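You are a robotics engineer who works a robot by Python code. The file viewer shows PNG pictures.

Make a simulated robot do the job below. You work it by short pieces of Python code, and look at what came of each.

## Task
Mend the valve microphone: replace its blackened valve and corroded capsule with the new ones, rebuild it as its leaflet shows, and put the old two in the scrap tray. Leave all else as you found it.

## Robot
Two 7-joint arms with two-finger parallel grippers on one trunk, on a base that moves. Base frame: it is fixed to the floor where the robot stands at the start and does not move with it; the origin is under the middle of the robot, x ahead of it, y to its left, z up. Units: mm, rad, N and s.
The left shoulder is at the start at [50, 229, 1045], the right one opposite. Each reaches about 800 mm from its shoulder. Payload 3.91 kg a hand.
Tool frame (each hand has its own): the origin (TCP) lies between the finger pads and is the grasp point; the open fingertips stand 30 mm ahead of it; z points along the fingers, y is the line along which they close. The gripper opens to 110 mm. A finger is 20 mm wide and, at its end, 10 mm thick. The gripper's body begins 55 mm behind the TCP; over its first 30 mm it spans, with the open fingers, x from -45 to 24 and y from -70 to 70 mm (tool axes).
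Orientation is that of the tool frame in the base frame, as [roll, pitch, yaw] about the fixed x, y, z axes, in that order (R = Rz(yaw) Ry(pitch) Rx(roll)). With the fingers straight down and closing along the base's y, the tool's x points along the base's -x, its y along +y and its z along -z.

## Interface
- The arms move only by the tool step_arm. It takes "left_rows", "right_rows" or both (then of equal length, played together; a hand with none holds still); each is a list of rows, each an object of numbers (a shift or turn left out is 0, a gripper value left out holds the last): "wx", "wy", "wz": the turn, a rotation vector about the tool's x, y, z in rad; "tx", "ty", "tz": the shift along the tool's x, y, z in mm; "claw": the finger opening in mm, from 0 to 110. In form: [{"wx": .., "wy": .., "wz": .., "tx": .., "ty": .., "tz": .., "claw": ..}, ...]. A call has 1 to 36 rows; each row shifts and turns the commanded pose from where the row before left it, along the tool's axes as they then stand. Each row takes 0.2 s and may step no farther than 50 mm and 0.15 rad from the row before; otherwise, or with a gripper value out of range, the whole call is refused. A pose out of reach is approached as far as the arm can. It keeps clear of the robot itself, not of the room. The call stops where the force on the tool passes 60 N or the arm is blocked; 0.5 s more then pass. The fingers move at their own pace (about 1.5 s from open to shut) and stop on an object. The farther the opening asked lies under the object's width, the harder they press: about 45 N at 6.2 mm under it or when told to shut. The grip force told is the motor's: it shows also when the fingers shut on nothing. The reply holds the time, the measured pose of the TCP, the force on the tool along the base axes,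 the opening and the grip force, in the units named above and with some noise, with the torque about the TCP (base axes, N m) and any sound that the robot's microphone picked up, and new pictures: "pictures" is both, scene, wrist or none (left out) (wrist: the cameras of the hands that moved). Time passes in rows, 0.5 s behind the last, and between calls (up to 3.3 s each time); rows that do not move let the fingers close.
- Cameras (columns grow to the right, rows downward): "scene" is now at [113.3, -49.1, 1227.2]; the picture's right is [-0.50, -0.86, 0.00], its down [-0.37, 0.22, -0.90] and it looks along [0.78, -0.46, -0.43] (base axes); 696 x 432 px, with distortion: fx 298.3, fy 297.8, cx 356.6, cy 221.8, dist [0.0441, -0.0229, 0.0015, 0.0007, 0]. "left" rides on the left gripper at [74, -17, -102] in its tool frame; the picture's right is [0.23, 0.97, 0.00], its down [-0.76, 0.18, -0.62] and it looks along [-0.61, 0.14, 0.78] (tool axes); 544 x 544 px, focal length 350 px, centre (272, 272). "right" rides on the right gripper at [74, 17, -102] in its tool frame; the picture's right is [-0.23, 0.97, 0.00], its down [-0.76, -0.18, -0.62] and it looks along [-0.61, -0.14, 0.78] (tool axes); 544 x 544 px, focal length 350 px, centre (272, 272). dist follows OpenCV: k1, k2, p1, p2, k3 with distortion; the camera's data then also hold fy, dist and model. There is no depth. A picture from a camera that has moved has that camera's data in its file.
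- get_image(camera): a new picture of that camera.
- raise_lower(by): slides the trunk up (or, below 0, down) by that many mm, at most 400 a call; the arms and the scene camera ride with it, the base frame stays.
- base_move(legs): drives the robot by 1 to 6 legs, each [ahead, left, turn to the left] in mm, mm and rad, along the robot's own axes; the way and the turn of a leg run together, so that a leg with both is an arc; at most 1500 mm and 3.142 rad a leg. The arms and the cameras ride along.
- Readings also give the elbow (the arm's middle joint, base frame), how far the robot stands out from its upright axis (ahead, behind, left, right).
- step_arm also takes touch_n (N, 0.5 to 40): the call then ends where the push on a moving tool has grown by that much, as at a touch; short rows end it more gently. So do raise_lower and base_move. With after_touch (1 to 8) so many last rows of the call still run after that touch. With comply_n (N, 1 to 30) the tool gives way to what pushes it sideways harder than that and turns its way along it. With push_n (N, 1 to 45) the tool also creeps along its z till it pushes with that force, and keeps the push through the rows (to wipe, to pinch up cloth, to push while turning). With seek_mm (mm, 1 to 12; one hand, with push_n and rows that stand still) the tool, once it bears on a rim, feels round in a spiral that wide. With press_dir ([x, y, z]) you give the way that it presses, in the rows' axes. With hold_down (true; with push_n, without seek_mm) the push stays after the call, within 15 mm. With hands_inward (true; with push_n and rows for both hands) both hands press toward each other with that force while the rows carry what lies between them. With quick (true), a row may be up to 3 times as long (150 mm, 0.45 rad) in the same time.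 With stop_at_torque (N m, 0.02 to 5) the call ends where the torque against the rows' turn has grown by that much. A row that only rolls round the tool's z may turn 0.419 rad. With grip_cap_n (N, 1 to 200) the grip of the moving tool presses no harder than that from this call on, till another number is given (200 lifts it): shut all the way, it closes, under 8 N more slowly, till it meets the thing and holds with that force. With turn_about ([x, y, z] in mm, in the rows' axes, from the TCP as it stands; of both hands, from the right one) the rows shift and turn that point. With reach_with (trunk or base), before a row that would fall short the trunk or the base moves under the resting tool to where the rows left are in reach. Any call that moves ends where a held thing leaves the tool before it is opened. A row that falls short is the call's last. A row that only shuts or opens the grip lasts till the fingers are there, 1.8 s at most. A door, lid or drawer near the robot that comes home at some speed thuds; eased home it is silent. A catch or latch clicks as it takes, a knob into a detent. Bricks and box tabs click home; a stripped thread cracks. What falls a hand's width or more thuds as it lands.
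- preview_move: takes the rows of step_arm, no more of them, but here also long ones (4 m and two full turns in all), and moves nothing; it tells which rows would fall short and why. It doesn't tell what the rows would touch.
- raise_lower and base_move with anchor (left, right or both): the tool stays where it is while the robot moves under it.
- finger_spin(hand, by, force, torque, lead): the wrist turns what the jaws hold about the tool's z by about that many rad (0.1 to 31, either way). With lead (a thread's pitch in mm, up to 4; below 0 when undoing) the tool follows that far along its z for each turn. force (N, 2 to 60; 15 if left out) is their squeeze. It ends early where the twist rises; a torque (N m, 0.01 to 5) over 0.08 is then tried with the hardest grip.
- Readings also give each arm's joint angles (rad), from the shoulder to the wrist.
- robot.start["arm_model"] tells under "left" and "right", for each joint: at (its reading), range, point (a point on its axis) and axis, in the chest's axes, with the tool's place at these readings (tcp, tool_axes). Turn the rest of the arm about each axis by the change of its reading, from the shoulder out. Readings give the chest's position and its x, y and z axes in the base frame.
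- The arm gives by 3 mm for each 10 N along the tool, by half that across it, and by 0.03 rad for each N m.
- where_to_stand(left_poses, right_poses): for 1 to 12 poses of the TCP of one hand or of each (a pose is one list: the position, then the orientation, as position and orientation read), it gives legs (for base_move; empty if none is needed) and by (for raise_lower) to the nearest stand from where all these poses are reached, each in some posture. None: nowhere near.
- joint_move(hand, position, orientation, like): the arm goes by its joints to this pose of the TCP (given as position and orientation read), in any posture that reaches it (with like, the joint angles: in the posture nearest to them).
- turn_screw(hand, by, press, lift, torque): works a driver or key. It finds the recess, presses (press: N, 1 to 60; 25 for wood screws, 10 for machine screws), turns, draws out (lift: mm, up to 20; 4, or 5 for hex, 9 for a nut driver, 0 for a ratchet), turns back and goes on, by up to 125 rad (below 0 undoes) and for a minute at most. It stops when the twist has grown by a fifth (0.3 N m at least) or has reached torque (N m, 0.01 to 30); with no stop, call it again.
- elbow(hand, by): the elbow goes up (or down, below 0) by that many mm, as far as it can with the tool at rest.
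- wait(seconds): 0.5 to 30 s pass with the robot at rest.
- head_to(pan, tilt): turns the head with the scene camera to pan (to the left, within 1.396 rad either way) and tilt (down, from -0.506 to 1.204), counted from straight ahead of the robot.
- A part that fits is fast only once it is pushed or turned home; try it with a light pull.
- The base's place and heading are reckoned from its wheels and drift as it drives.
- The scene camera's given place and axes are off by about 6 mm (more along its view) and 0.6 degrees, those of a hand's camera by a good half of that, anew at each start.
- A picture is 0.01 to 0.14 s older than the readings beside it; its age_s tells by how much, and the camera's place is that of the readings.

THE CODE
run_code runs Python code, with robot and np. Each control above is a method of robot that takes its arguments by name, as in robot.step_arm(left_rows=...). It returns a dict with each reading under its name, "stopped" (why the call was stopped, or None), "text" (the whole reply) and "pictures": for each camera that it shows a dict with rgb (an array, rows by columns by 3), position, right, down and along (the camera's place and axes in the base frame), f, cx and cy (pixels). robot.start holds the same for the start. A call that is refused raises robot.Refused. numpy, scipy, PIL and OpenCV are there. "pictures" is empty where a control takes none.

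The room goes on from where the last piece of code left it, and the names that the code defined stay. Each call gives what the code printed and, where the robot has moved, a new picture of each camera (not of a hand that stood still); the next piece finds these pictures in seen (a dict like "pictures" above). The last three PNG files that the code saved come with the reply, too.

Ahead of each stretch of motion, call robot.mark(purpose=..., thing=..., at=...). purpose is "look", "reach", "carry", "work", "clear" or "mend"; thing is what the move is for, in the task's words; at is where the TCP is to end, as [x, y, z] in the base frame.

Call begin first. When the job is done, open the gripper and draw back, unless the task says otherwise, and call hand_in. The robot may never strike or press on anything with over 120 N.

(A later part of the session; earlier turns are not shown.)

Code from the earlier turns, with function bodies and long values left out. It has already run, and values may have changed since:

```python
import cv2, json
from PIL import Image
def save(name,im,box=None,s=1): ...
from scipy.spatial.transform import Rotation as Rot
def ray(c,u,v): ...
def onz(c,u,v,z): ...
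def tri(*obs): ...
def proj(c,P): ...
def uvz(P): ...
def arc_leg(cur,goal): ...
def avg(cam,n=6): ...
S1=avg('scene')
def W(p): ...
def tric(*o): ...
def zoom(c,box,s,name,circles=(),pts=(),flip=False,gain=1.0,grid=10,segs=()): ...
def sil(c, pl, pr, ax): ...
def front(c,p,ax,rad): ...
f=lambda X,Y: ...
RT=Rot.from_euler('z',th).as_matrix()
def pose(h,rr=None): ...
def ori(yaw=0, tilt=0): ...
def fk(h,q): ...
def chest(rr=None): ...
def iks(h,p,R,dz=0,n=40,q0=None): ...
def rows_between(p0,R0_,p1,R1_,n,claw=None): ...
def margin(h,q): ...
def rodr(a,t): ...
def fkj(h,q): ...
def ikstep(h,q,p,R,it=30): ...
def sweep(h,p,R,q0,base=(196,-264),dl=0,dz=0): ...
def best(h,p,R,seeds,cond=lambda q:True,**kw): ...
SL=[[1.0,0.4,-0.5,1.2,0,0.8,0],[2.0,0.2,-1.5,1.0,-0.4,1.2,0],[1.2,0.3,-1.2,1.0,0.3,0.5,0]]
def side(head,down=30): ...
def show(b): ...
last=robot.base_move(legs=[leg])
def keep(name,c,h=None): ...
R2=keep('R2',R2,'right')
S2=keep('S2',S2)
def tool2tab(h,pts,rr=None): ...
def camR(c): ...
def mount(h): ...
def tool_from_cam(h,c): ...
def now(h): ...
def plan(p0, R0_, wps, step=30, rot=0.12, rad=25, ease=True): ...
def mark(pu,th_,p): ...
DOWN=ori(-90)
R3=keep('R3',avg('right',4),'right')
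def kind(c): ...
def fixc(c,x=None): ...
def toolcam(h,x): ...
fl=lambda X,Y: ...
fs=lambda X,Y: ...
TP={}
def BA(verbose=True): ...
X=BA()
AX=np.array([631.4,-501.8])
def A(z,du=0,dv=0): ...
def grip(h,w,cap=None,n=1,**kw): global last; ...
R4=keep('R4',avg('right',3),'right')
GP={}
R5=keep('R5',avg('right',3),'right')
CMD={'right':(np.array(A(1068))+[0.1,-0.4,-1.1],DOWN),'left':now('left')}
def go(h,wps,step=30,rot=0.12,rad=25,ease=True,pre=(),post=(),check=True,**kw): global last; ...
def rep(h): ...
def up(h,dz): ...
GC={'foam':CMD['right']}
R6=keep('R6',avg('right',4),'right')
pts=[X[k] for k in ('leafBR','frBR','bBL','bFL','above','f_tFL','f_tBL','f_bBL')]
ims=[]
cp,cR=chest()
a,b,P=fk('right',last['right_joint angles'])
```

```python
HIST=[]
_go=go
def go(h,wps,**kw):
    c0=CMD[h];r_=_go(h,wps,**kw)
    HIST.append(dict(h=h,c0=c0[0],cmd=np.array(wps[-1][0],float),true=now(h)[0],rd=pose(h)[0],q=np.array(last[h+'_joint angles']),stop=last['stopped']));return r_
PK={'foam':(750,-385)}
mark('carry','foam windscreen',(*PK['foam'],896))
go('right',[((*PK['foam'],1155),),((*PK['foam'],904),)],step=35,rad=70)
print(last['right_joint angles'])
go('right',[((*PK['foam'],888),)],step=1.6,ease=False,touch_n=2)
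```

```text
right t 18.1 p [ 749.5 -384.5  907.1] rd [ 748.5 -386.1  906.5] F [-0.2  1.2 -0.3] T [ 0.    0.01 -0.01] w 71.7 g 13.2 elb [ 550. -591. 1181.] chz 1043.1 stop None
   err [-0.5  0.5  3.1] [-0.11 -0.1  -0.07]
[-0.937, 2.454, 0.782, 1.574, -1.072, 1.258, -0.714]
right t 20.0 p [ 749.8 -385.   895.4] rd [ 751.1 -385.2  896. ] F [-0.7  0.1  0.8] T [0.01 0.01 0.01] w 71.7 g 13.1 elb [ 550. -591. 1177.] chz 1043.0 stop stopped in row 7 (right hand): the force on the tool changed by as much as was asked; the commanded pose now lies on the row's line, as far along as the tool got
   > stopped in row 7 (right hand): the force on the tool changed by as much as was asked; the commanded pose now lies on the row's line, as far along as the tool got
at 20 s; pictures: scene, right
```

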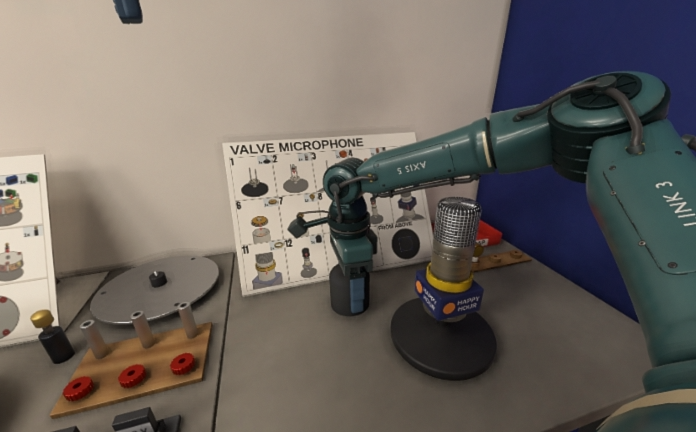

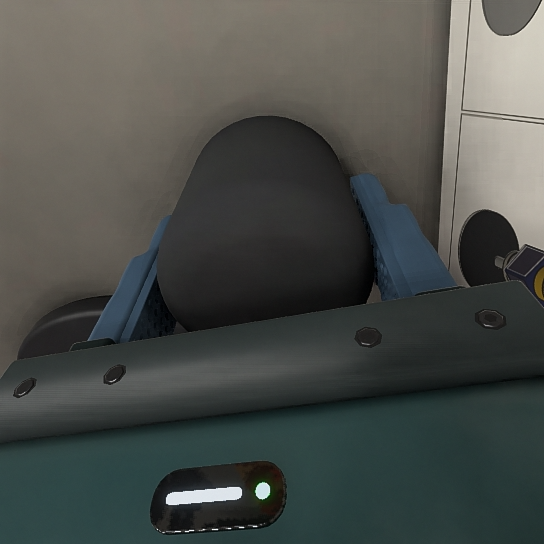

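```python
def _go(h,wps,step=30,rot=0.12,rad=25,ease=True,pre=(),post=(),check=True,**kw):
    global last
    p,R=CMD[h];rows=list(pre)+plan(p,R,wps,step,rot,rad,ease)+list(post)
    if check:
        x=robot.preview_move(**{h+'_rows':rows})
        if 'every row is in reach' not in x['text']: raise RuntimeError(x['text'])
    last=robot.step_arm(**{h+'_rows':rows},**kw);rep(h)
    Rn=R
    for w in wps:
        if len(w)>1 and w[1] is not None: Rn=w[1]
    m=now(h);e=np.array(wps[-1][0],float)
    if any(k in kw for k in('push_n','comply_n')): CMD[h]=m
    elif last['stopped']:
        s=np.array(wps[-2][0],float) if len(wps)>1 else p
        d=(e-s)/np.linalg.norm(e-s);CMD[h]=(s+d*((m[0]-s)@d),Rn)
    else:
        CMD[h]=(e,Rn);print('   err',(m[0]-e).round(1),np.degrees(Rot.from_matrix(m[1]@Rn.T).as_rotvec()).round(2))
    return last
CMD['right']=(np.array([750,-385,895.4]),DOWN)
PP={'foam':now('right')};PC={'foam':CMD['right']}
mark('clear','foam windscreen',(775,-650,1075))
grip('right',88)
go('right',[((750,-385,1075),),((775,-650,1075),)],step=38,rad=60)
R7=keep('R7',avg('right',4),'right')
S3=keep('S3',avg('scene',4))
print(np.abs(S3['rgb'].astype(int)-S2['rgb'])[280:380,385:500].mean())
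```

```text
right t 20.6 p [ 749.8 -385.   895.3] rd [ 751.1 -385.2  896. ] F [ 0.   0.2 -0.2] T [0.   0.02 0.02] w 87.6 g 0.0 elb [ 550. -591. 1177.] chz 1043.1 stop None
right t 23.8 p [ 776.6 -650.5 1075.2] rd [ 775.3 -651.6 1073.8] F [-0.  -0.5  0.5] T [ 0.02 -0.03  0.02] w 87.6 g 0.0 elb [ 486. -662. 1192.] chz 1043.1 stop None
   err [ 1.6 -0.5  0.2] [-0.03  0.06 -0.06]
2.943594202898551
at 24 s; pictures: scene, right
```

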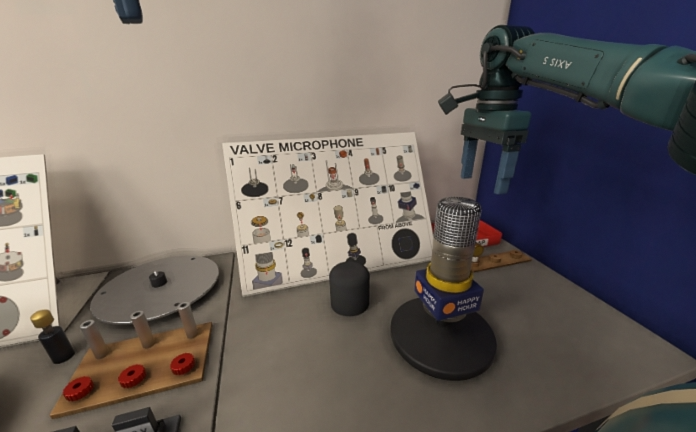

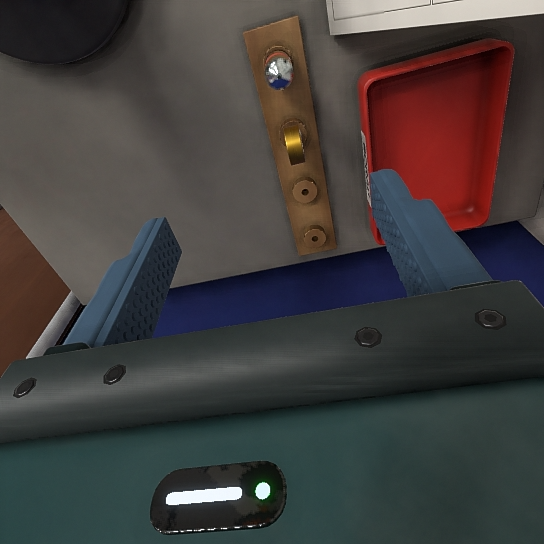

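```python
a2=AX
cs=[(*a2,858,81),(*a2,972,32.5),(*a2,1013,27),(*a2,1027,27),(*a2,1078,26),(*a2,1086,18)]
zoom(fixc(S3),(400,185,510,335),7,'a.png',circles=cs,gain=1.3)
zoom(fixc(R7),(235,5,355,135),7,'b.png',gain=1.4)
zoom(fixc(R7),(255,110,375,265),7,'c.png',gain=1.4);
for n,p,R in [('pre',(631,-400,990),side(-90,27)),('flag',(631,-491,949),side(-90,27)),('flaghi',(631,-491,1130),side(-90,27)),('park',(631,-320,880),side(-90,27))]:
    print(n,best('left',p,R,SL,base=(195,-251),dl=14.05,dz=-1))
p,R=CMD['left']
print(robot.preview_move(left_rows=plan(p,R,[((631,-330,1080),side(-90,27)),((631,-410,990),),((631,-491,949),),((631,-491,1130),),((631,-320,1130),),((631,-320,880),)],step=48,rot=0.15)[:36])['text'])
```

```text
pre (np.float64(0.39), array([ 1.65, -0.01, -1.56,  1.4 , -0.85,  0.63, -0.74]), array([ 493.,   36., 1068.]), (-94, 36))
flag (np.float64(0.1), array([ 1.55, -0.3 , -1.57,  1.12, -0.94,  0.6 , -0.75]), array([ 496.,  -53., 1038.]), (-87, -53))
flaghi (np.float64(0.06), array([ 2.02, -0.35, -1.57,  0.92, -0.46,  0.79, -0.78]), array([ 467.,  -75., 1168.]), (-98, -74))
park (np.float64(0.62), array([ 1.37,  0.22, -1.56,  1.52, -0.97,  0.65, -0.93]), array([469., 102., 983.]), (-100, 102))
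every row is in reach
at 24 s; pictures: scene, a.png, b.png, c.png
```

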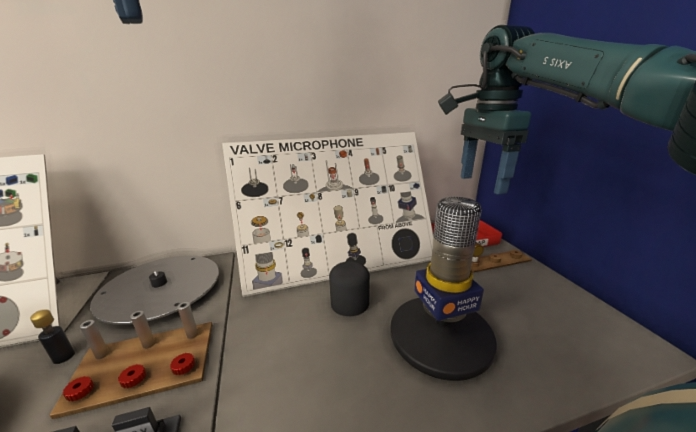

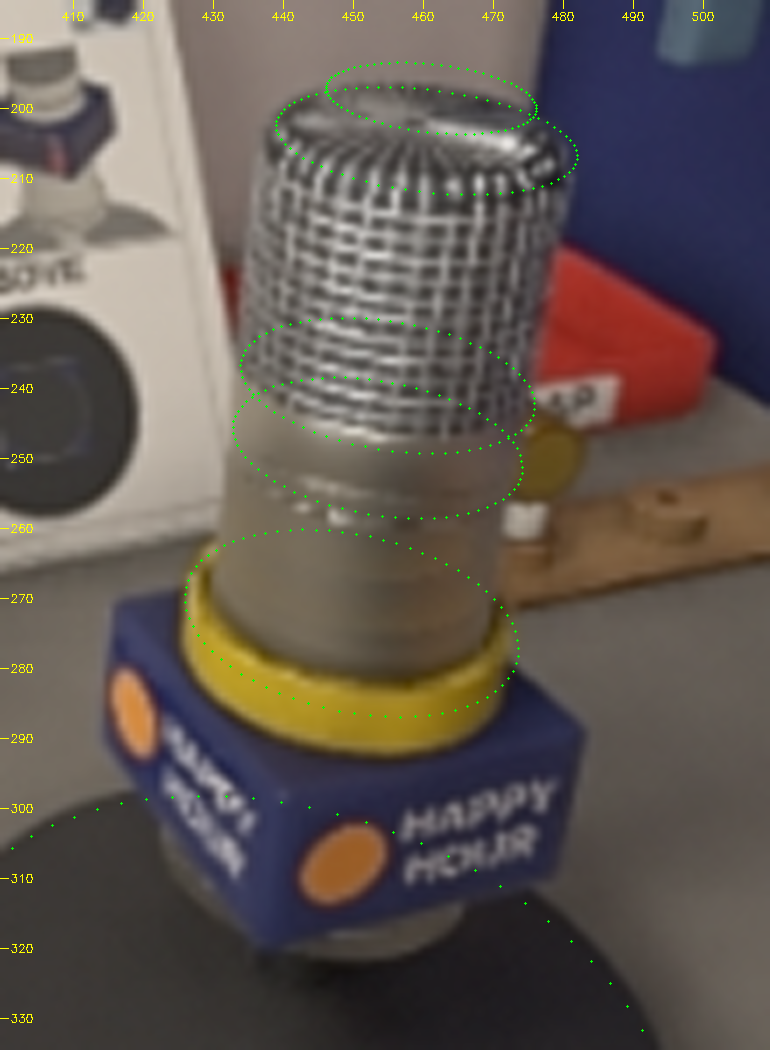

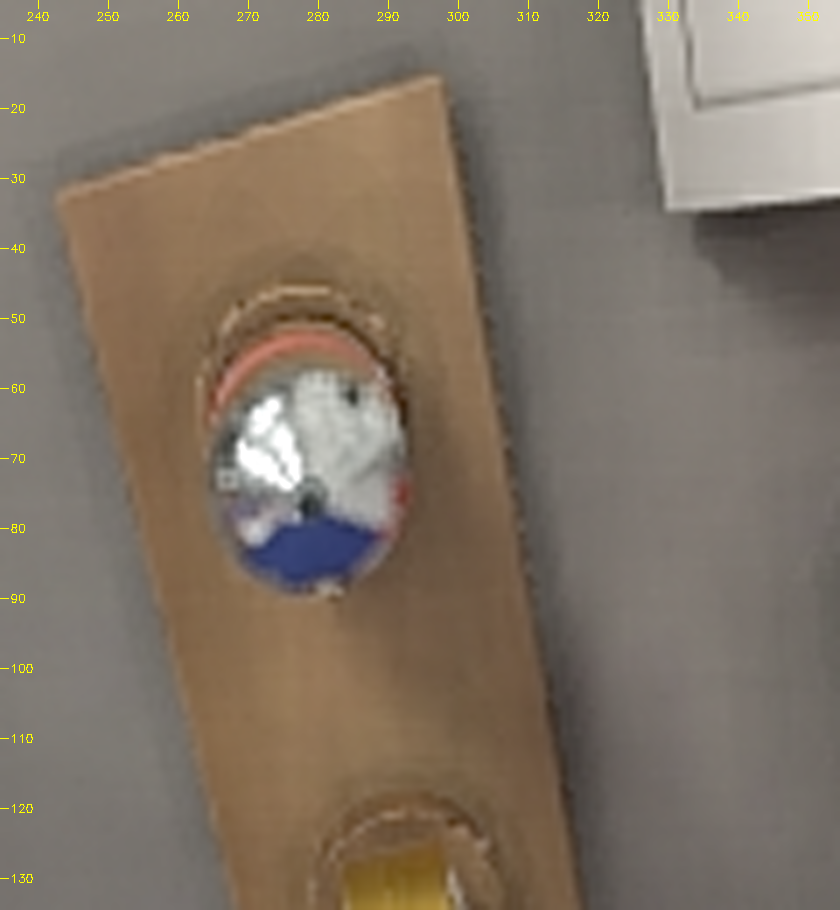

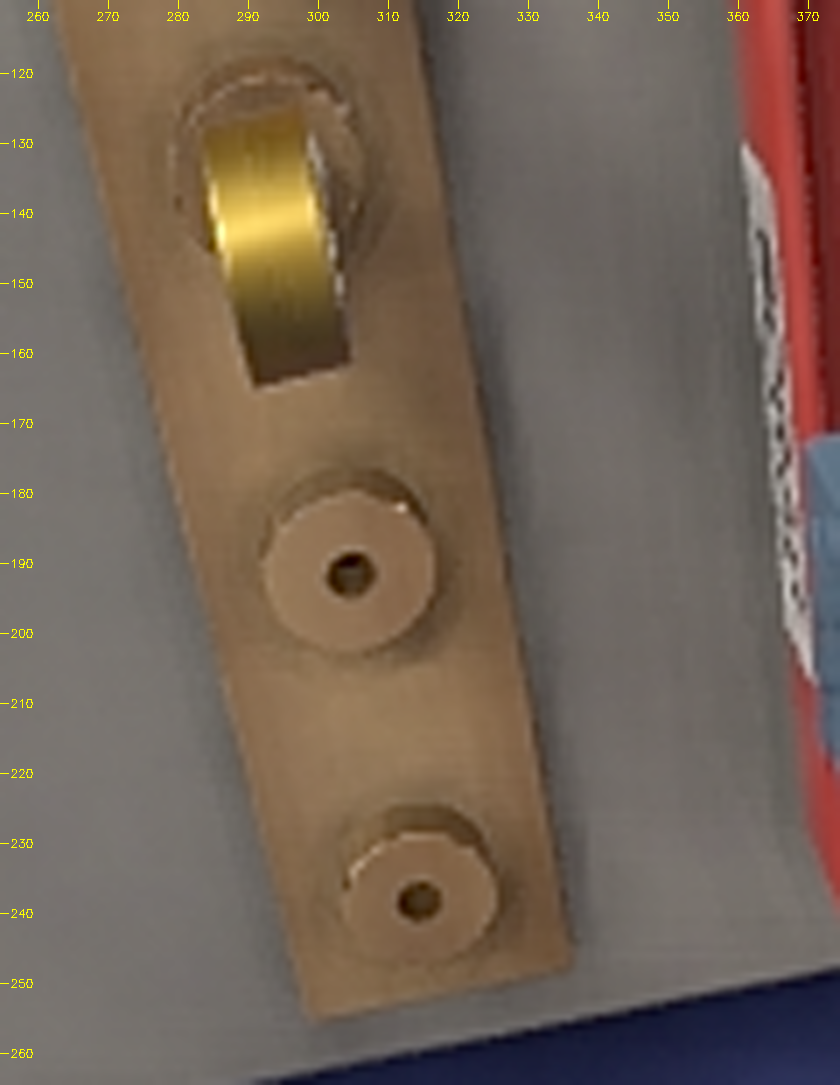

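```python
TP['bFL'].append((R7,242.7,32.3));TP['bBL'].append((R7,297.6,15.5));TP['leafBR'].append((R7,330,34.5));TP['frBR'].append((R7,333.8,19.7));TP['sock4'].append((R7,314.3,238.2));TP['bFR'].append((R7,299,255.7))
TP['sock3']=[(R7,304.7,191.6),(S3,495,255.7)]
SIDE=side(-90,27);zs=SIDE[:,2]
gflag=np.array(A(943))-12*zs
mark('reach','flag with its ring',gflag)
go('left',[(gflag-150*zs+[0,0,25],SIDE,88),(gflag-75*zs,SIDE,88)],step=35,rot=0.135,rad=50)
print(last['left_joint angles'])
L3=keep('L3',avg('left',4),'left')
```

```text
left t 27.6 p [ 632.9 -423.4  981.7] rd [ 633.8 -423.   982.7] F [-0.6  0.2  0.3] T [-0.03  0.01 -0.02] w 87.8 g 0.1 elb [ 474.  -19. 1168.] chz 1043.2 stop None
   err [ 1.5  0.9 -0.8] [-0.21 -0.04 -0.14]
[2.03, -0.182, -2.059, 1.33, 0.339, 0.503, -1.518]
at 28 s; pictures: scene, left
```

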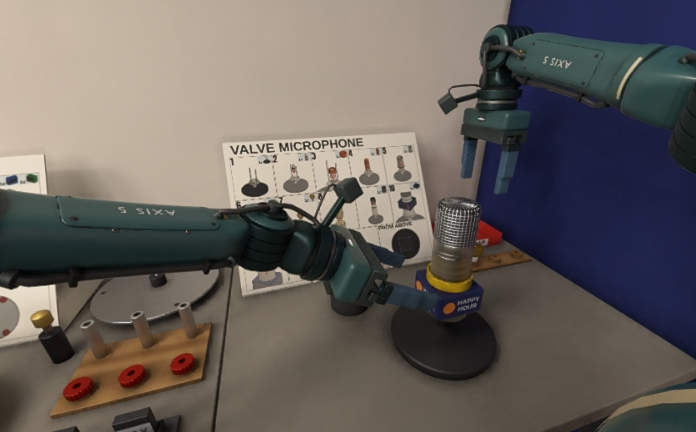

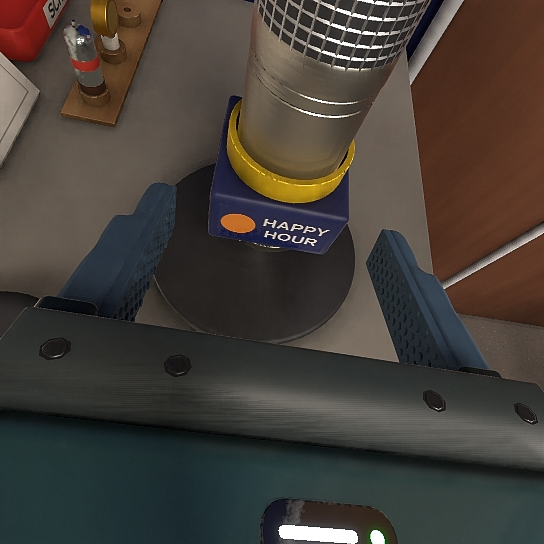

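```python
a2=AX
cs=[(*a2,858,81),(*a2,961,32.5),(*a2,973,32.5),(*a2,1013,27),(*a2,1027,27)]
zoom(fixc(L3),(190,0,430,270),4.5,'a.png',circles=cs,gain=1.3,pts=[X[k] for k in X if k.startswith('f_')])
zoom(fixc(L3),(0,0,175,140),7,'b.png',gain=1.4,pts=[X[k] for k in ('leafBR','frBR','bBL','bFL')]);
```

```text
at 28 s; pictures: a.png, b.png
```

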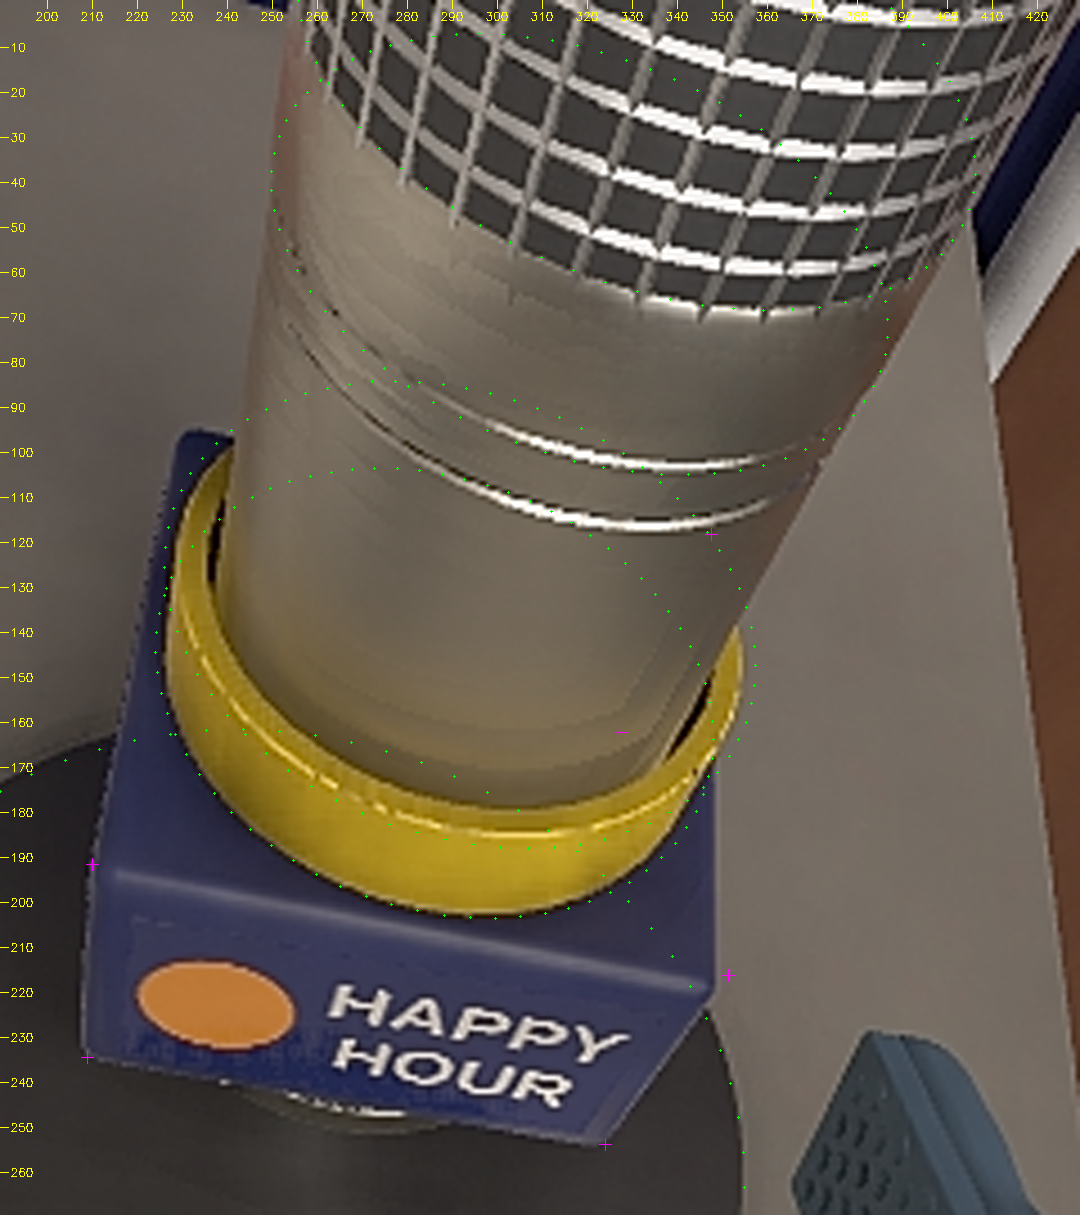

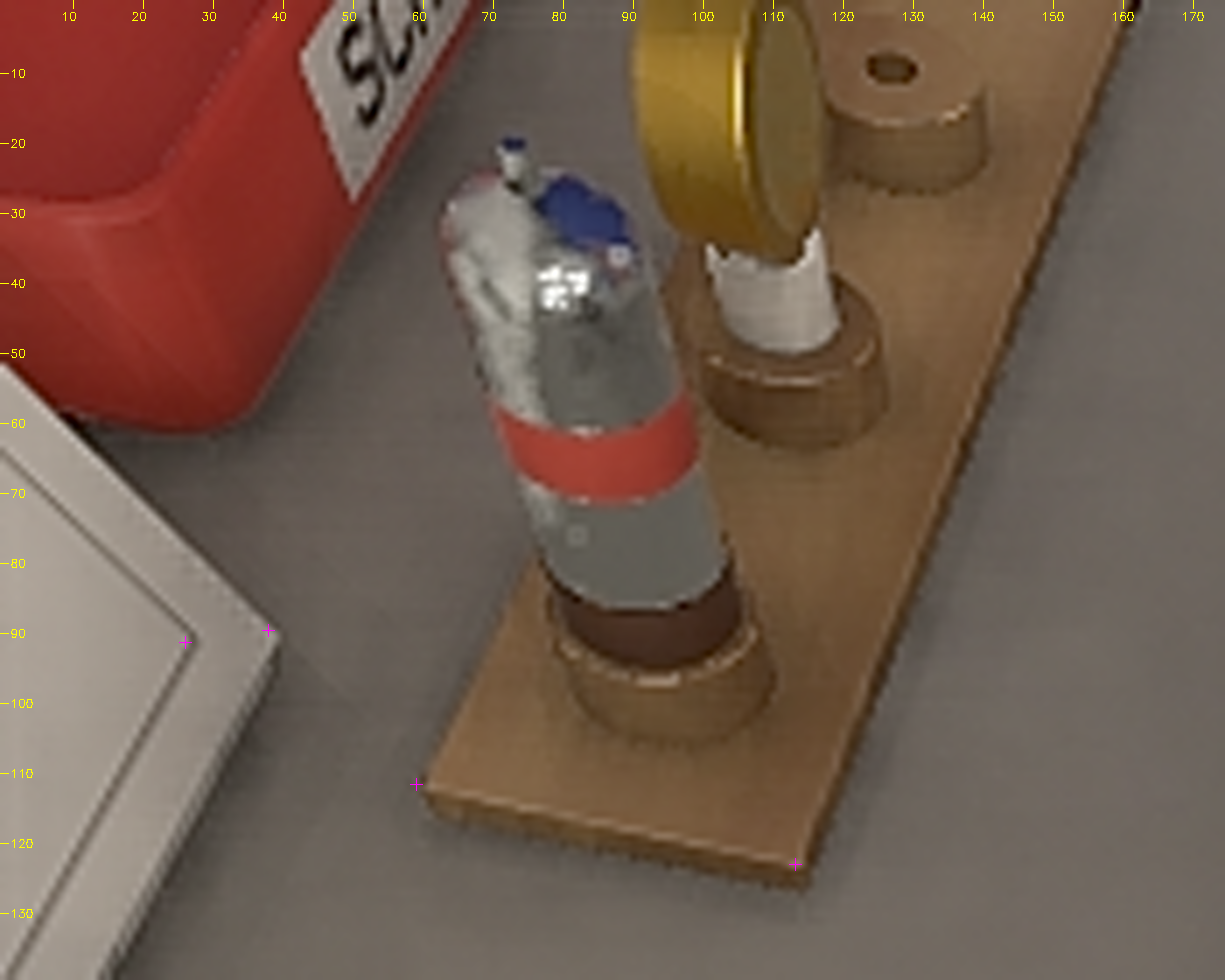

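```python
TP['bFL'].append((L3,114.7,123.2));TP['bBL'].append((L3,60.3,112));TP['leafBR'].append((L3,39.7,90));TP['frBR'].append((L3,27.6,90.8));TP['sock3'].append((L3,127,9.4))
for k in [k for k in TP if k.startswith('f_')]: TP.pop(k)
TP['dotL']=[(L3,237.6,222.8),(R4,285.7,72.3),(R3,275,59),(S2,418.2,287.2)]
TP['dotF']=[(R2,335.2,119),(S2,448.3,308.2)]
TP['vtip']=[(L3,73,20.3),(R7,279,76.5)]
X=BA()
def edge_pts(c,p0,p1,n=12,w=4,sign=0):
    g=cv2.GaussianBlur(c['rgb'].astype(np.float32),(0,0),0.7);p0=np.array(p0,float);p1=np.array(p1,float);d=(p1-p0)/np.linalg.norm(p1-p0);nn=np.array([-d[1],d[0]]);out=[]
    ts=np.arange(-w,w+.01,0.25)
    for s in np.linspace(0,1,n):
        q=p0+(p1-p0)*s+ts[:,None]*nn
        v=cv2.remap(g,q[:,0].astype(np.float32)[None],q[:,1].astype(np.float32)[None],cv2.INTER_CUBIC)[0]
        gr=np.linalg.norm(v[4:]-v[:-4],axis=1);i=gr.argmax();out.append(q[i+2])
    return np.array(out)
def tangent(c,p):
    o,d=ray(fixc(c),*p);o=uvz(o);d=uvz(d);n=np.array([-d[1],d[0]])/np.linalg.norm(d[:2]);return n,n@o[:2]
for side_,(a,b) in dict(l=((251,25),(241,98)),r=((393,68),(356,133))).items():
    E=edge_pts(L3,a,b)
    print(side_,[round(float(tangent(L3,p)[1]-tangent(L3,p)[0]@AX),1) for p in E],tangent(L3,E[5])[0])
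```

```text
{'left': (array([-1.5, -3.4, -0.7]), array([-0.15, -0.51, -0.16])), 'right': (array([ 1.9,  2.3, -2.3]), array([ 0.  , -0.12, -0.06])), 'scene': (array([ 0.5, -0. , 11.6]), array([-0.1 ,  0.1 ,  0.31]))} rms 0.5753826691667401
n0 [903.3  54.7 857. ] [np.float64(0.2), np.float64(0.1)]
n1 [992.8 -81.  852.2] [np.float64(0.0), np.float64(0.0)]
n2 [825.2 -85.6 858. ] [np.float64(0.0), np.float64(0.0)]
n3 [745.4  -2.  910.7] [np.float64(0.2), np.float64(0.1)]
n4 [748.2 -61.8 909.2] [np.float64(0.1), np.float64(0.0)]
n5 [ 749.3 -122.3  909.7] [np.float64(0.0), np.float64(0.0)]
n6 [679.9  -3.8 867. ] [np.float64(0.1), np.float64(0.0)]
n7 [681.8 -63.6 865.9] [np.float64(0.0), np.float64(0.0)]
n8 [ 683.7 -123.9  865.5] [np.float64(0.1), np.float64(0.1)]
n9 [656.1  19.5 851.9] [np.float64(0.5), np.float64(0.2)]
n10 [ 662.6 -149.2  846.5] [np.float64(0.1), np.float64(0.1)]
n11 [ 773.4 -146.8  845.7] [np.float64(0.3), np.float64(0.2)]
leafBL [ 836.8 -193.   841.1] [np.float64(0.1), np.float64(0.1)]
above [ 853.9 -541.7  890.9] [np.float64(0.2), np.float64(0.3), np.float64(0.0)]
sock4 [ 791.8 -788.2  861.6] [np.float64(0.4), np.float64(0.1), np.float64(0.9), np.float64(0.6)]
bFR [ 770.9 -813.6  850.7] [np.float64(0.8), np.float64(0.2), np.float64(1.1), np.float64(1.7)]
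leafBR [ 832.6 -612.   851.7] [np.float64(0.0), np.float64(0.3), np.float64(0.5), np.float64(0.3)]
frBR [ 836.2 -602.6  857.3] [np.float64(0.1), np.float64(0.3), np.float64(0.1), np.float64(0.1)]
frdiv [ 833.1 -482.2  858.8] [np.float64(0.2), np.float64(0.1), np.float64(0.2)]
bBL [ 810.3 -594.3  850.5] [np.float64(0.7), np.float64(0.6), np.float64(0.4), np.float64(0.3)]
bFL [ 766.6 -594.9  850.9] [np.float64(0.5), np.float64(0.5), np.float64(0.6), np.float64(0.6)]
sock3 [ 791.6 -733.3  860.3] [np.float64(0.5), np.float64(0.4), np.float64(0.6)]
dotL [ 650.1 -466.3  939.2] [np.float64(0.1), np.float64(0.4), np.float64(0.9), np.float64(0.2)]
dotF [ 595.9 -483.1  940.7] [np.float64(0.0), np.float64(0.0)]
vtip [ 789.4 -620.6  914.9] [np.float64(0.1), np.float64(0.1)]
right [array([ 1.8, -0.2]), array([1.8, 0.5]), array([-0.2, -0.4]), array([0.1, 0.5])]
left [array([ 0.8, -1.6]), array([ 0.4, -1. ]), array([ 0.1, -0.2]), array([-1. ,  0.5])]
l [27.6, 27.4, 27.0, 26.8, 26.9, 26.9, 27.0, 27.0, 27.1, 26.9, 26.8, 27.2] [0.999 0.044]
r [-26.8, -26.9, -26.8, -26.7, -26.4, -26.3, -26.1, -26.3, -26.4, -26.3, -26.4, -26.3] [ 0.938 -0.346]
at 28 s; pictures: none, as the robot has not moved
```

```python
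AX=np.array([631.7,-502.0])
SIDE=side(-89,27);zs=SIDE[:,2]
gflag=np.array(A(941))-12*zs
mark('reach','flag with its ring',gflag)
go('left',[(gflag-np.array([1.5,0.9,-0.8]),SIDE,84)],step=20)
print(gflag,last['left_joint angles'])
L4=keep('L4',avg('left',3),'left')
```

```text
left t 29.2 p [ 629.5 -493.   946.9] rd [ 630.5 -491.9  946.9] F [ 1.  -1.1  0.1] T [ 0.04 -0.01 -0.03] w 84.0 g 0.1 elb [ 477.  -86. 1137.] chz 1044.6 stop None
   err [-0.6 -0.8 -0.3] [-0.01  0.07 -0.11]
[ 631.513 -491.31   946.448] [1.943, -0.394, -2.082, 1.14, 0.363, 0.452, -1.51]
at 29 s; pictures: scene, left
```

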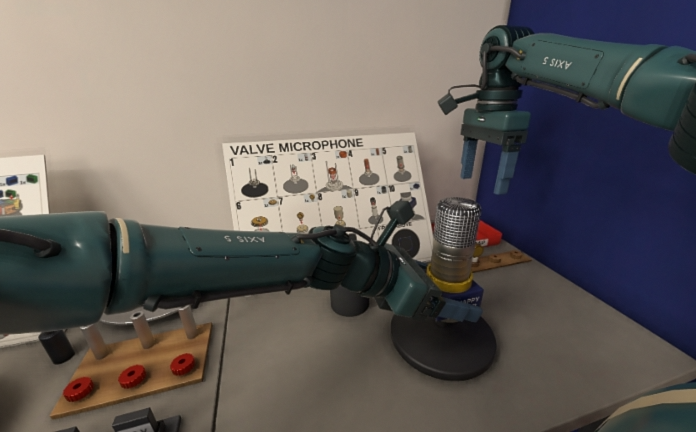

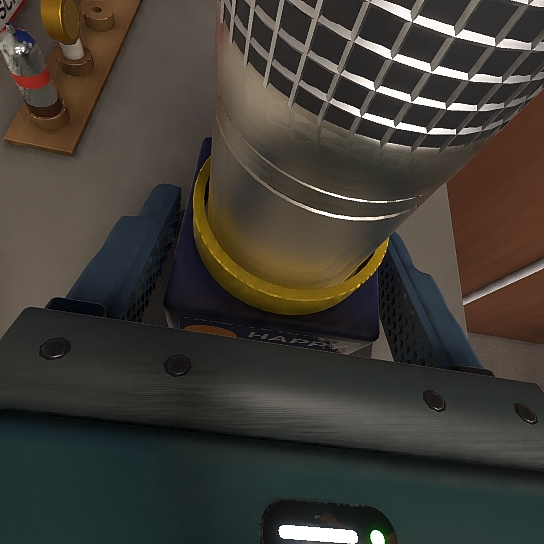

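```python
def trim(h,target,R=None,claw=None,axes=(1,1,1),n=2,**kw):
    p,Rn=now(h);d=(np.array(target,float)-p)*axes
    return go(h,[(CMD[h][0]+d,R,claw)],step=max(np.linalg.norm(d)/n+1e-3,0.3),ease=False,check=False,**kw)
trim('left',gflag,claw=78)
p=now('left')[0];print(p-gflag)
if abs(p[0]-gflag[0])<0.9:
    grip('left',0,cap=18,n=3)
```

```text
left t 30.0 p [ 632.8 -489.5  946.6] rd [ 633.1 -489.2  946.9] F [ 0.  -0.4 -0.1] T [-0.   -0.01 -0.01] w 77.9 g 0.0 elb [ 478.  -81. 1137.] chz 1044.6 stop None
   err [ 0.8  1.  -0.2] [-0.11 -0.02 -0.25]
[1.323 1.824 0.135]
at 30 s; pictures: scene, left
```

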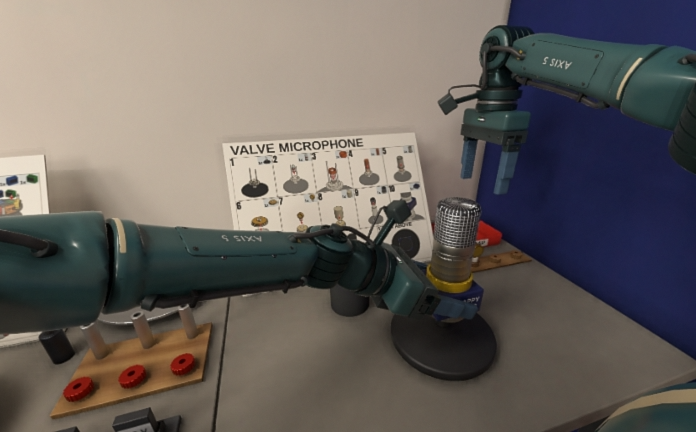

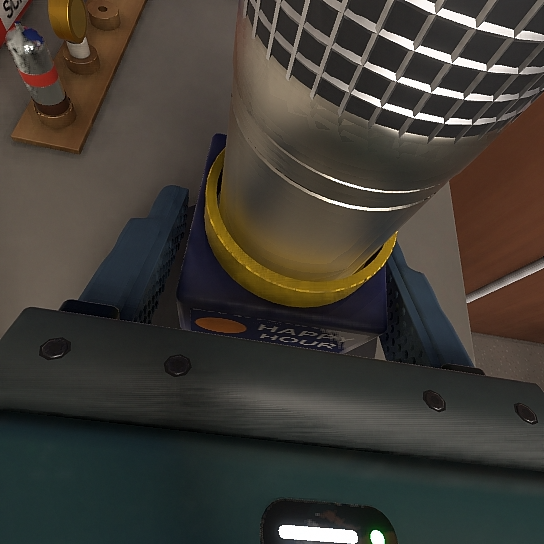

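```python
grip('left',0,cap=18,n=3)
GP['flag']=now('left');GC['flag']=CMD['left']
L5=keep('L5',avg('left',3),'left')
mark('carry','flag with its ring',(631,-320,878))
go('left',[(up('left',18)+[-0.8,0,0],)],step=6,ease=False,touch_n=6,post=[{},{}])
```

```text
left t 31.3 p [ 632.7 -489.6  946.5] rd [ 633.  -489.3  946.8] F [ 1.  -1.4 -0.2] T [-0.01 -0.01  0.  ] w 69.8 g 16.5 elb [ 478.  -81. 1137.] chz 1044.6 stop None
left t 32.7 p [ 632.2 -491.1  964.7] rd [ 631.6 -492.2  965.4] F [-0.6  0.2 -0.4] T [ 0.01 -0.02  0.01] w 69.8 g 16.0 elb [ 474.  -81. 1147.] chz 1044.6 stop None
   err [ 0.9 -0.7 -0.1] [ 0.02  0.06 -0.21]
at 33 s; pictures: scene, left
```

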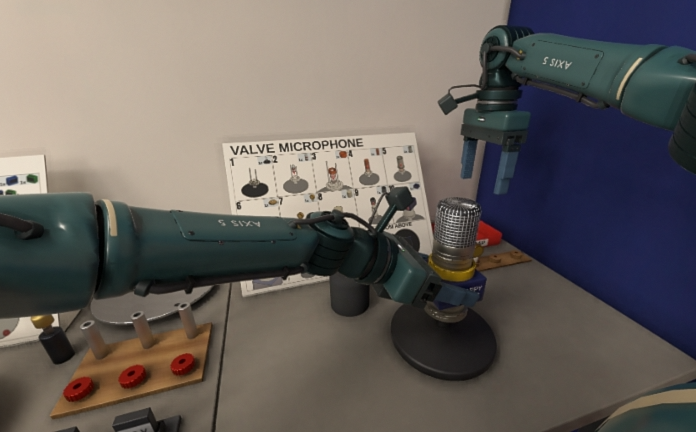

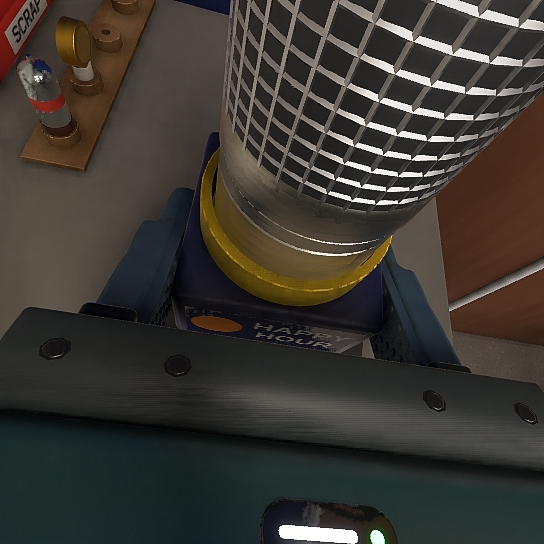

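```python
go('left',[(up('left',5)+[-0.4,1.0,0],),(up('left',160)+[-0.4,1.0,0],)],step=5,rad=3,ease=False,touch_n=4)
```

```text
left t 39.7 p [ 628.9 -489.1 1123.3] rd [ 630.4 -490.1 1123.2] F [-0.5  0.  -1.1] T [ 0.02 -0.    0.  ] w 69.8 g 16.5 elb [ 439.  -84. 1213.] chz 1044.4 stop None
   err [-1.9  0.4 -1.4] [ 0.05  0.08 -0.18]
at 40 s; pictures: scene, left
```

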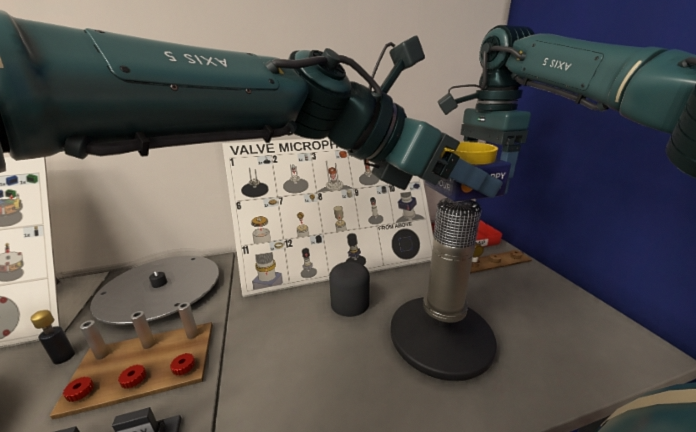

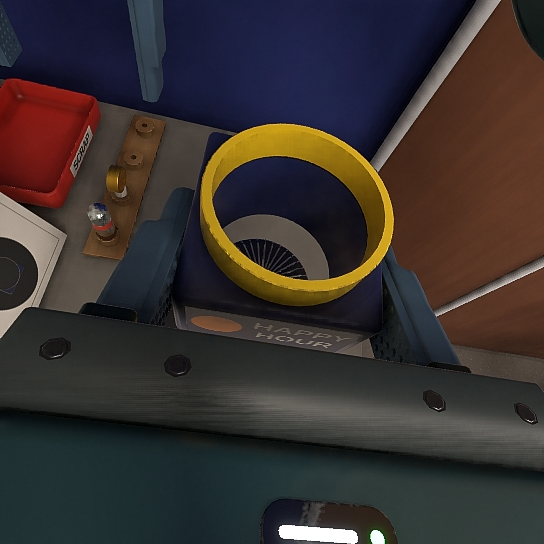

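```python
L6=keep('L6',avg('left',3),'left')
PK['flag']=(631,-315)
mark('carry','flag with its ring',(*PK['flag'],873))
go('left',[((*PK['flag'],1124),),((*PK['flag'],886),)],step=30,rad=70)
go('left',[((*PK['flag'],864),)],step=1.6,ease=False,touch_n=2)
```

```text
left t 43.4 p [ 631.  -312.   884.6] rd [ 632.3 -312.4  885.6] F [-0.5  1.  -0.5] T [ 0.03  0.   -0.01] w 69.8 g 16.4 elb [ 475.   92. 1085.] chz 1043.5 stop None
   err [ 0.   3.  -1.4] [-0.01  0.02 -0.27]
left t 45.5 p [ 631.3 -315.4  876.4] rd [ 630.7 -314.6  876.2] F [ 0.1 -0.2 -0.4] T [-0.02 -0.03 -0.03] w 69.8 g 16.5 elb [ 480.   86. 1079.] chz 1043.5 stop stopped in row 8 (left hand): the force on the tool changed by as much as was asked; the commanded pose now lies on the row's line, as far along as the tool got
   > stopped in row 8 (left hand): the force on the tool changed by as much as was asked; the commanded pose now lies on the row's line, as far along as the tool got
at 45 s; pictures: scene, left
```

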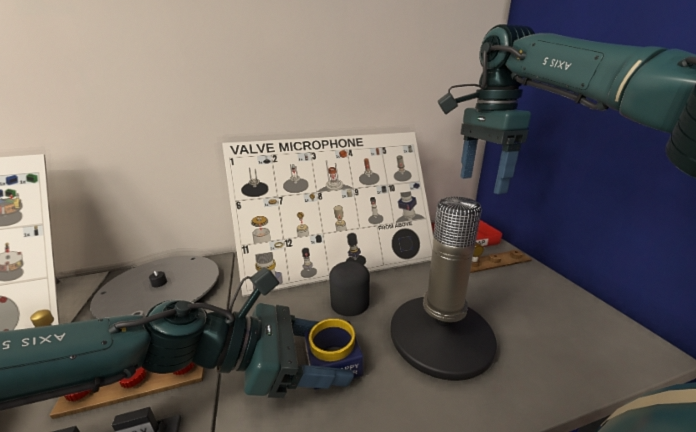

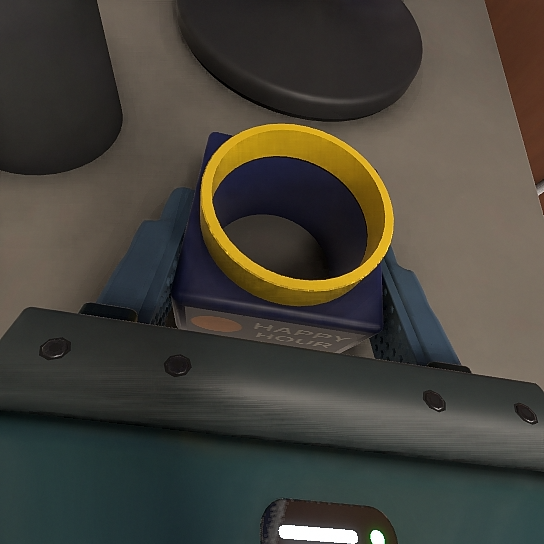

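```python
PP['flag']=now('left');PC['flag']=CMD['left']
mark('reach','grille',A(1052))
go('right',[((700,-575,1135),DOWN,72),(A(1135),DOWN,72),(A(1052),DOWN,72)],step=28,rad=35)
R8=keep('R8',avg('right',3),'right')
cs=[(*AX,1013,27),(*AX,1027,27),(*AX,1078,26),(*AX,1082,18),(*AX,858,82)]
zoom(fixc(R8),(150,0,390,340),3.2,'a.png',circles=cs,gain=1.2);
```

```text
right t 48.5 p [ 630.8 -501.8 1053.7] rd [ 631.5 -503.2 1053.6] F [-0.2  0.3 -1. ] T [0.   0.   0.02] w 73.7 g 0.1 elb [ 409. -702. 1212.] chz 1044.6 stop None
   err [-0.9  0.2  1.7] [-0.14  0.13  0.08]
at 49 s; pictures: scene, right, a.png
```

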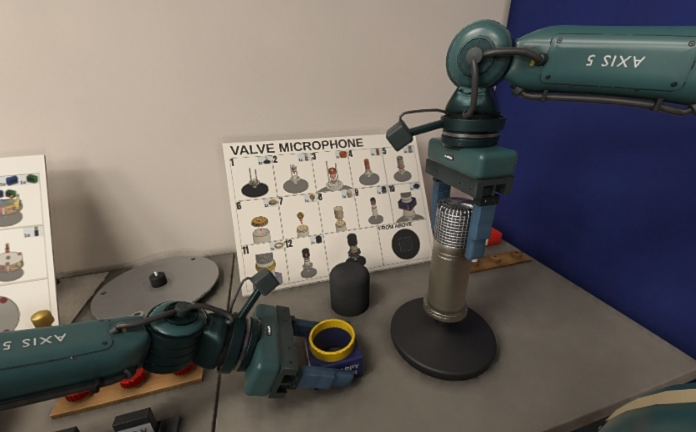

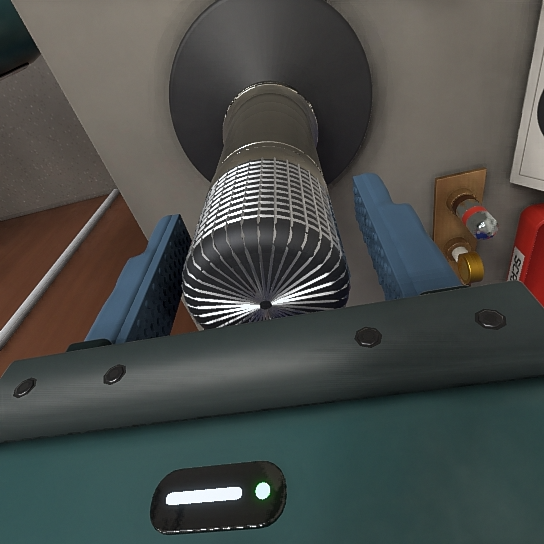

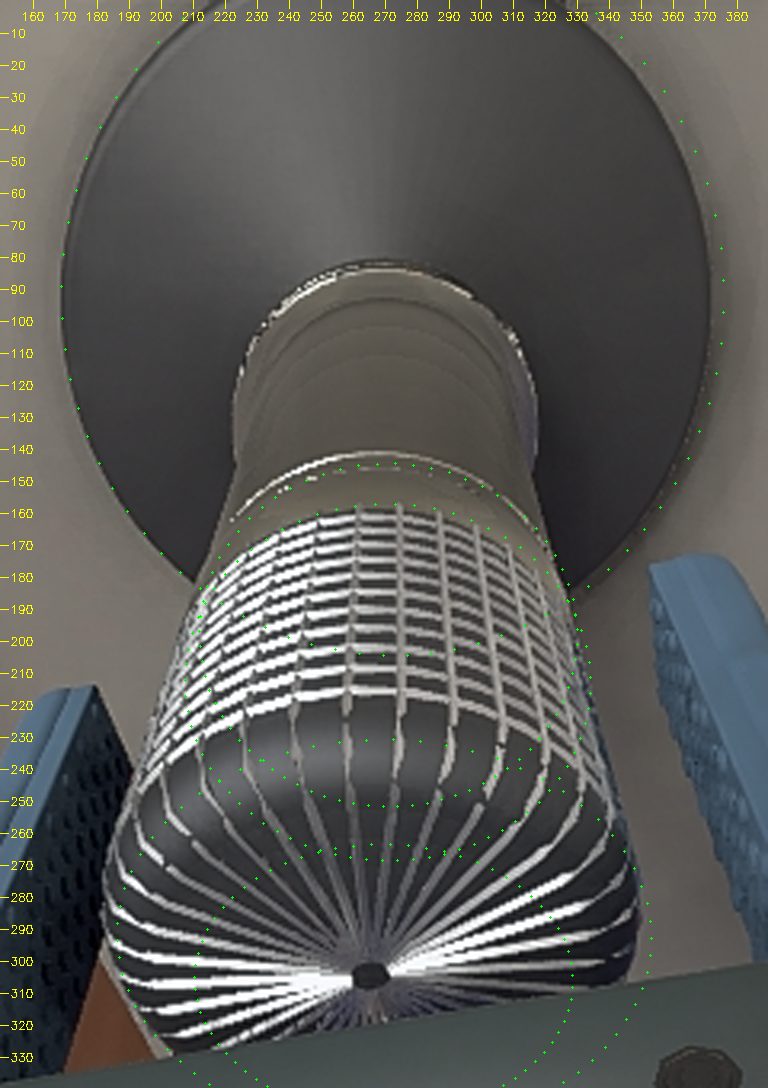

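```python
print(tric((fixc(R8),265.3,304.5),(fixc(S3),459,202.3)),uvz(onz(fixc(R8),265.3,304.5,1080)))
grip('right',0,cap=12,n=3)
GP['grille']=now('right');GC['grille']=CMD['right']
R9=keep('R9',avg('right',3),'right')
PK['grille']=(695,-728)
mark('carry','grille',(*PK['grille'],890))
go('right',[(up('right',12),)],step=2,ease=False,touch_n=4)
```

```text
(array([ 630.694, -500.625, 1079.46 ]), [0.8, 0.8]) [ 630.527 -501.246 1080.   ]
right t 50.7 p [ 630.8 -501.9 1053.7] rd [ 631.5 -503.2 1053.6] F [0.6 0.2 0.5] T [ 0.01 -0.    0.02] w 53.8 g 13.0 elb [ 409. -702. 1212.] chz 1044.6 stop None
right t 51.8 p [ 630.8 -501.9 1053.7] rd [ 631.5 -503.2 1053.6] F [-1.   0.5 -0.1] T [-0.01 -0.01 -0.02] w 53.8 g 13.8 elb [ 409. -702. 1212.] chz 1044.7 stop stopped in row 3 (right hand): the force on the tool changed by as much as was asked; the commanded pose now lies on the row's line, as far along as the tool got
   > stopped in row 3 (right hand): the force on the tool changed by as much as was asked; the commanded pose now lies on the row's line, as far along as the tool got
at 52 s; pictures: scene, right
```

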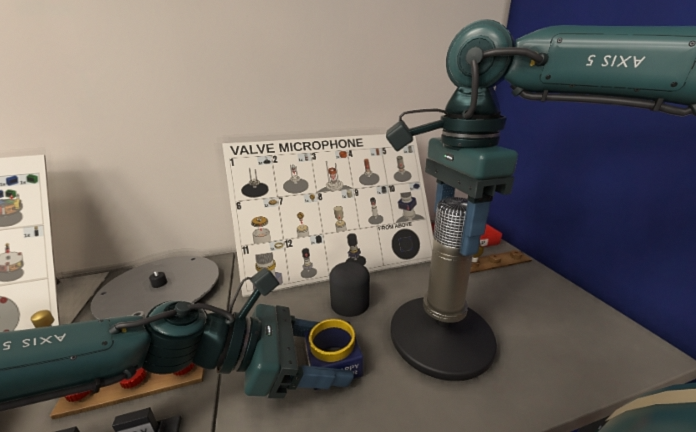

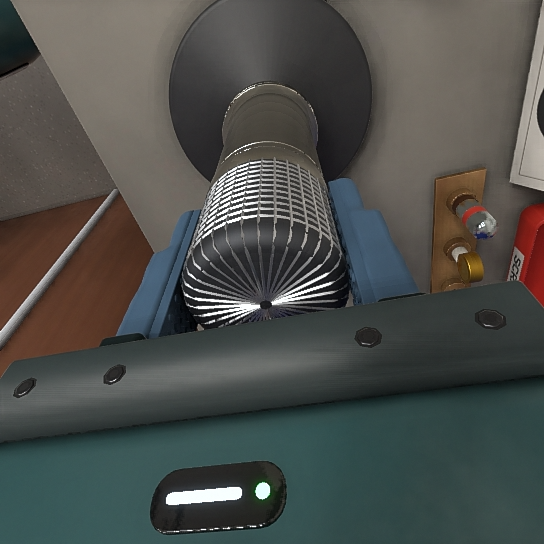

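```python
S4=keep('S4',avg('scene',8))
def rect(c,corners,size=(1500,1020)):
    im=c['rgb']
    K=np.array([[c['f'],0,c['cx']],[0,c['fy'],c['cy']],[0,0,1]])
    n=cv2.undistortPoints(np.array(corners,float)[:,None],K,np.array(c['dist']))[:,0]
    H=cv2.getPerspectiveTransform(np.float32([[0,0],[size[0],0],[size[0],size[1]],[0,size[1]]]),np.float32(n))
    g=np.stack(np.meshgrid(np.arange(size[0]),np.arange(size[1])),-1).reshape(-1,2).astype(float)
    q=cv2.perspectiveTransform(g[None],H)[0];x,y=q.T
    k1,k2,p1,p2,k3=c['dist'];r2=x*x+y*y;k=1+k1*r2+k2*r2*r2
    x,y=x*k+2*p1*x*y+p2*(r2+2*x*x),y*k+p1*(r2+2*y*y)+2*p2*x*y
    return cv2.remap(im,(c['f']*x+c['cx']).reshape(size[::-1]).astype(np.float32),(c['fy']*y+c['cy']).reshape(size[::-1]).astype(np.float32),cv2.INTER_LANCZOS4)
br=proj(fixc(S2),W(X['leafBR']))
A2=rect(S2,[(221.3,142.3),(414,131.8),br,(242.3,295.8)])
f1=lambda X_,Y_:(80+X_/5.5-.5,125+Y_/5.5-.5)
A1=rect(S1,[f1(38,163),f1(1310,45),(349.5,260),f1(297,1135)])
a=np.hstack([A2[100:700,880:1480],A1[100:700,880:1480]])
Image.fromarray(a).save('a.png')
Image.fromarray(A1).save('b.png')
```

```text
at 52 s; pictures: a.png, b.png
```

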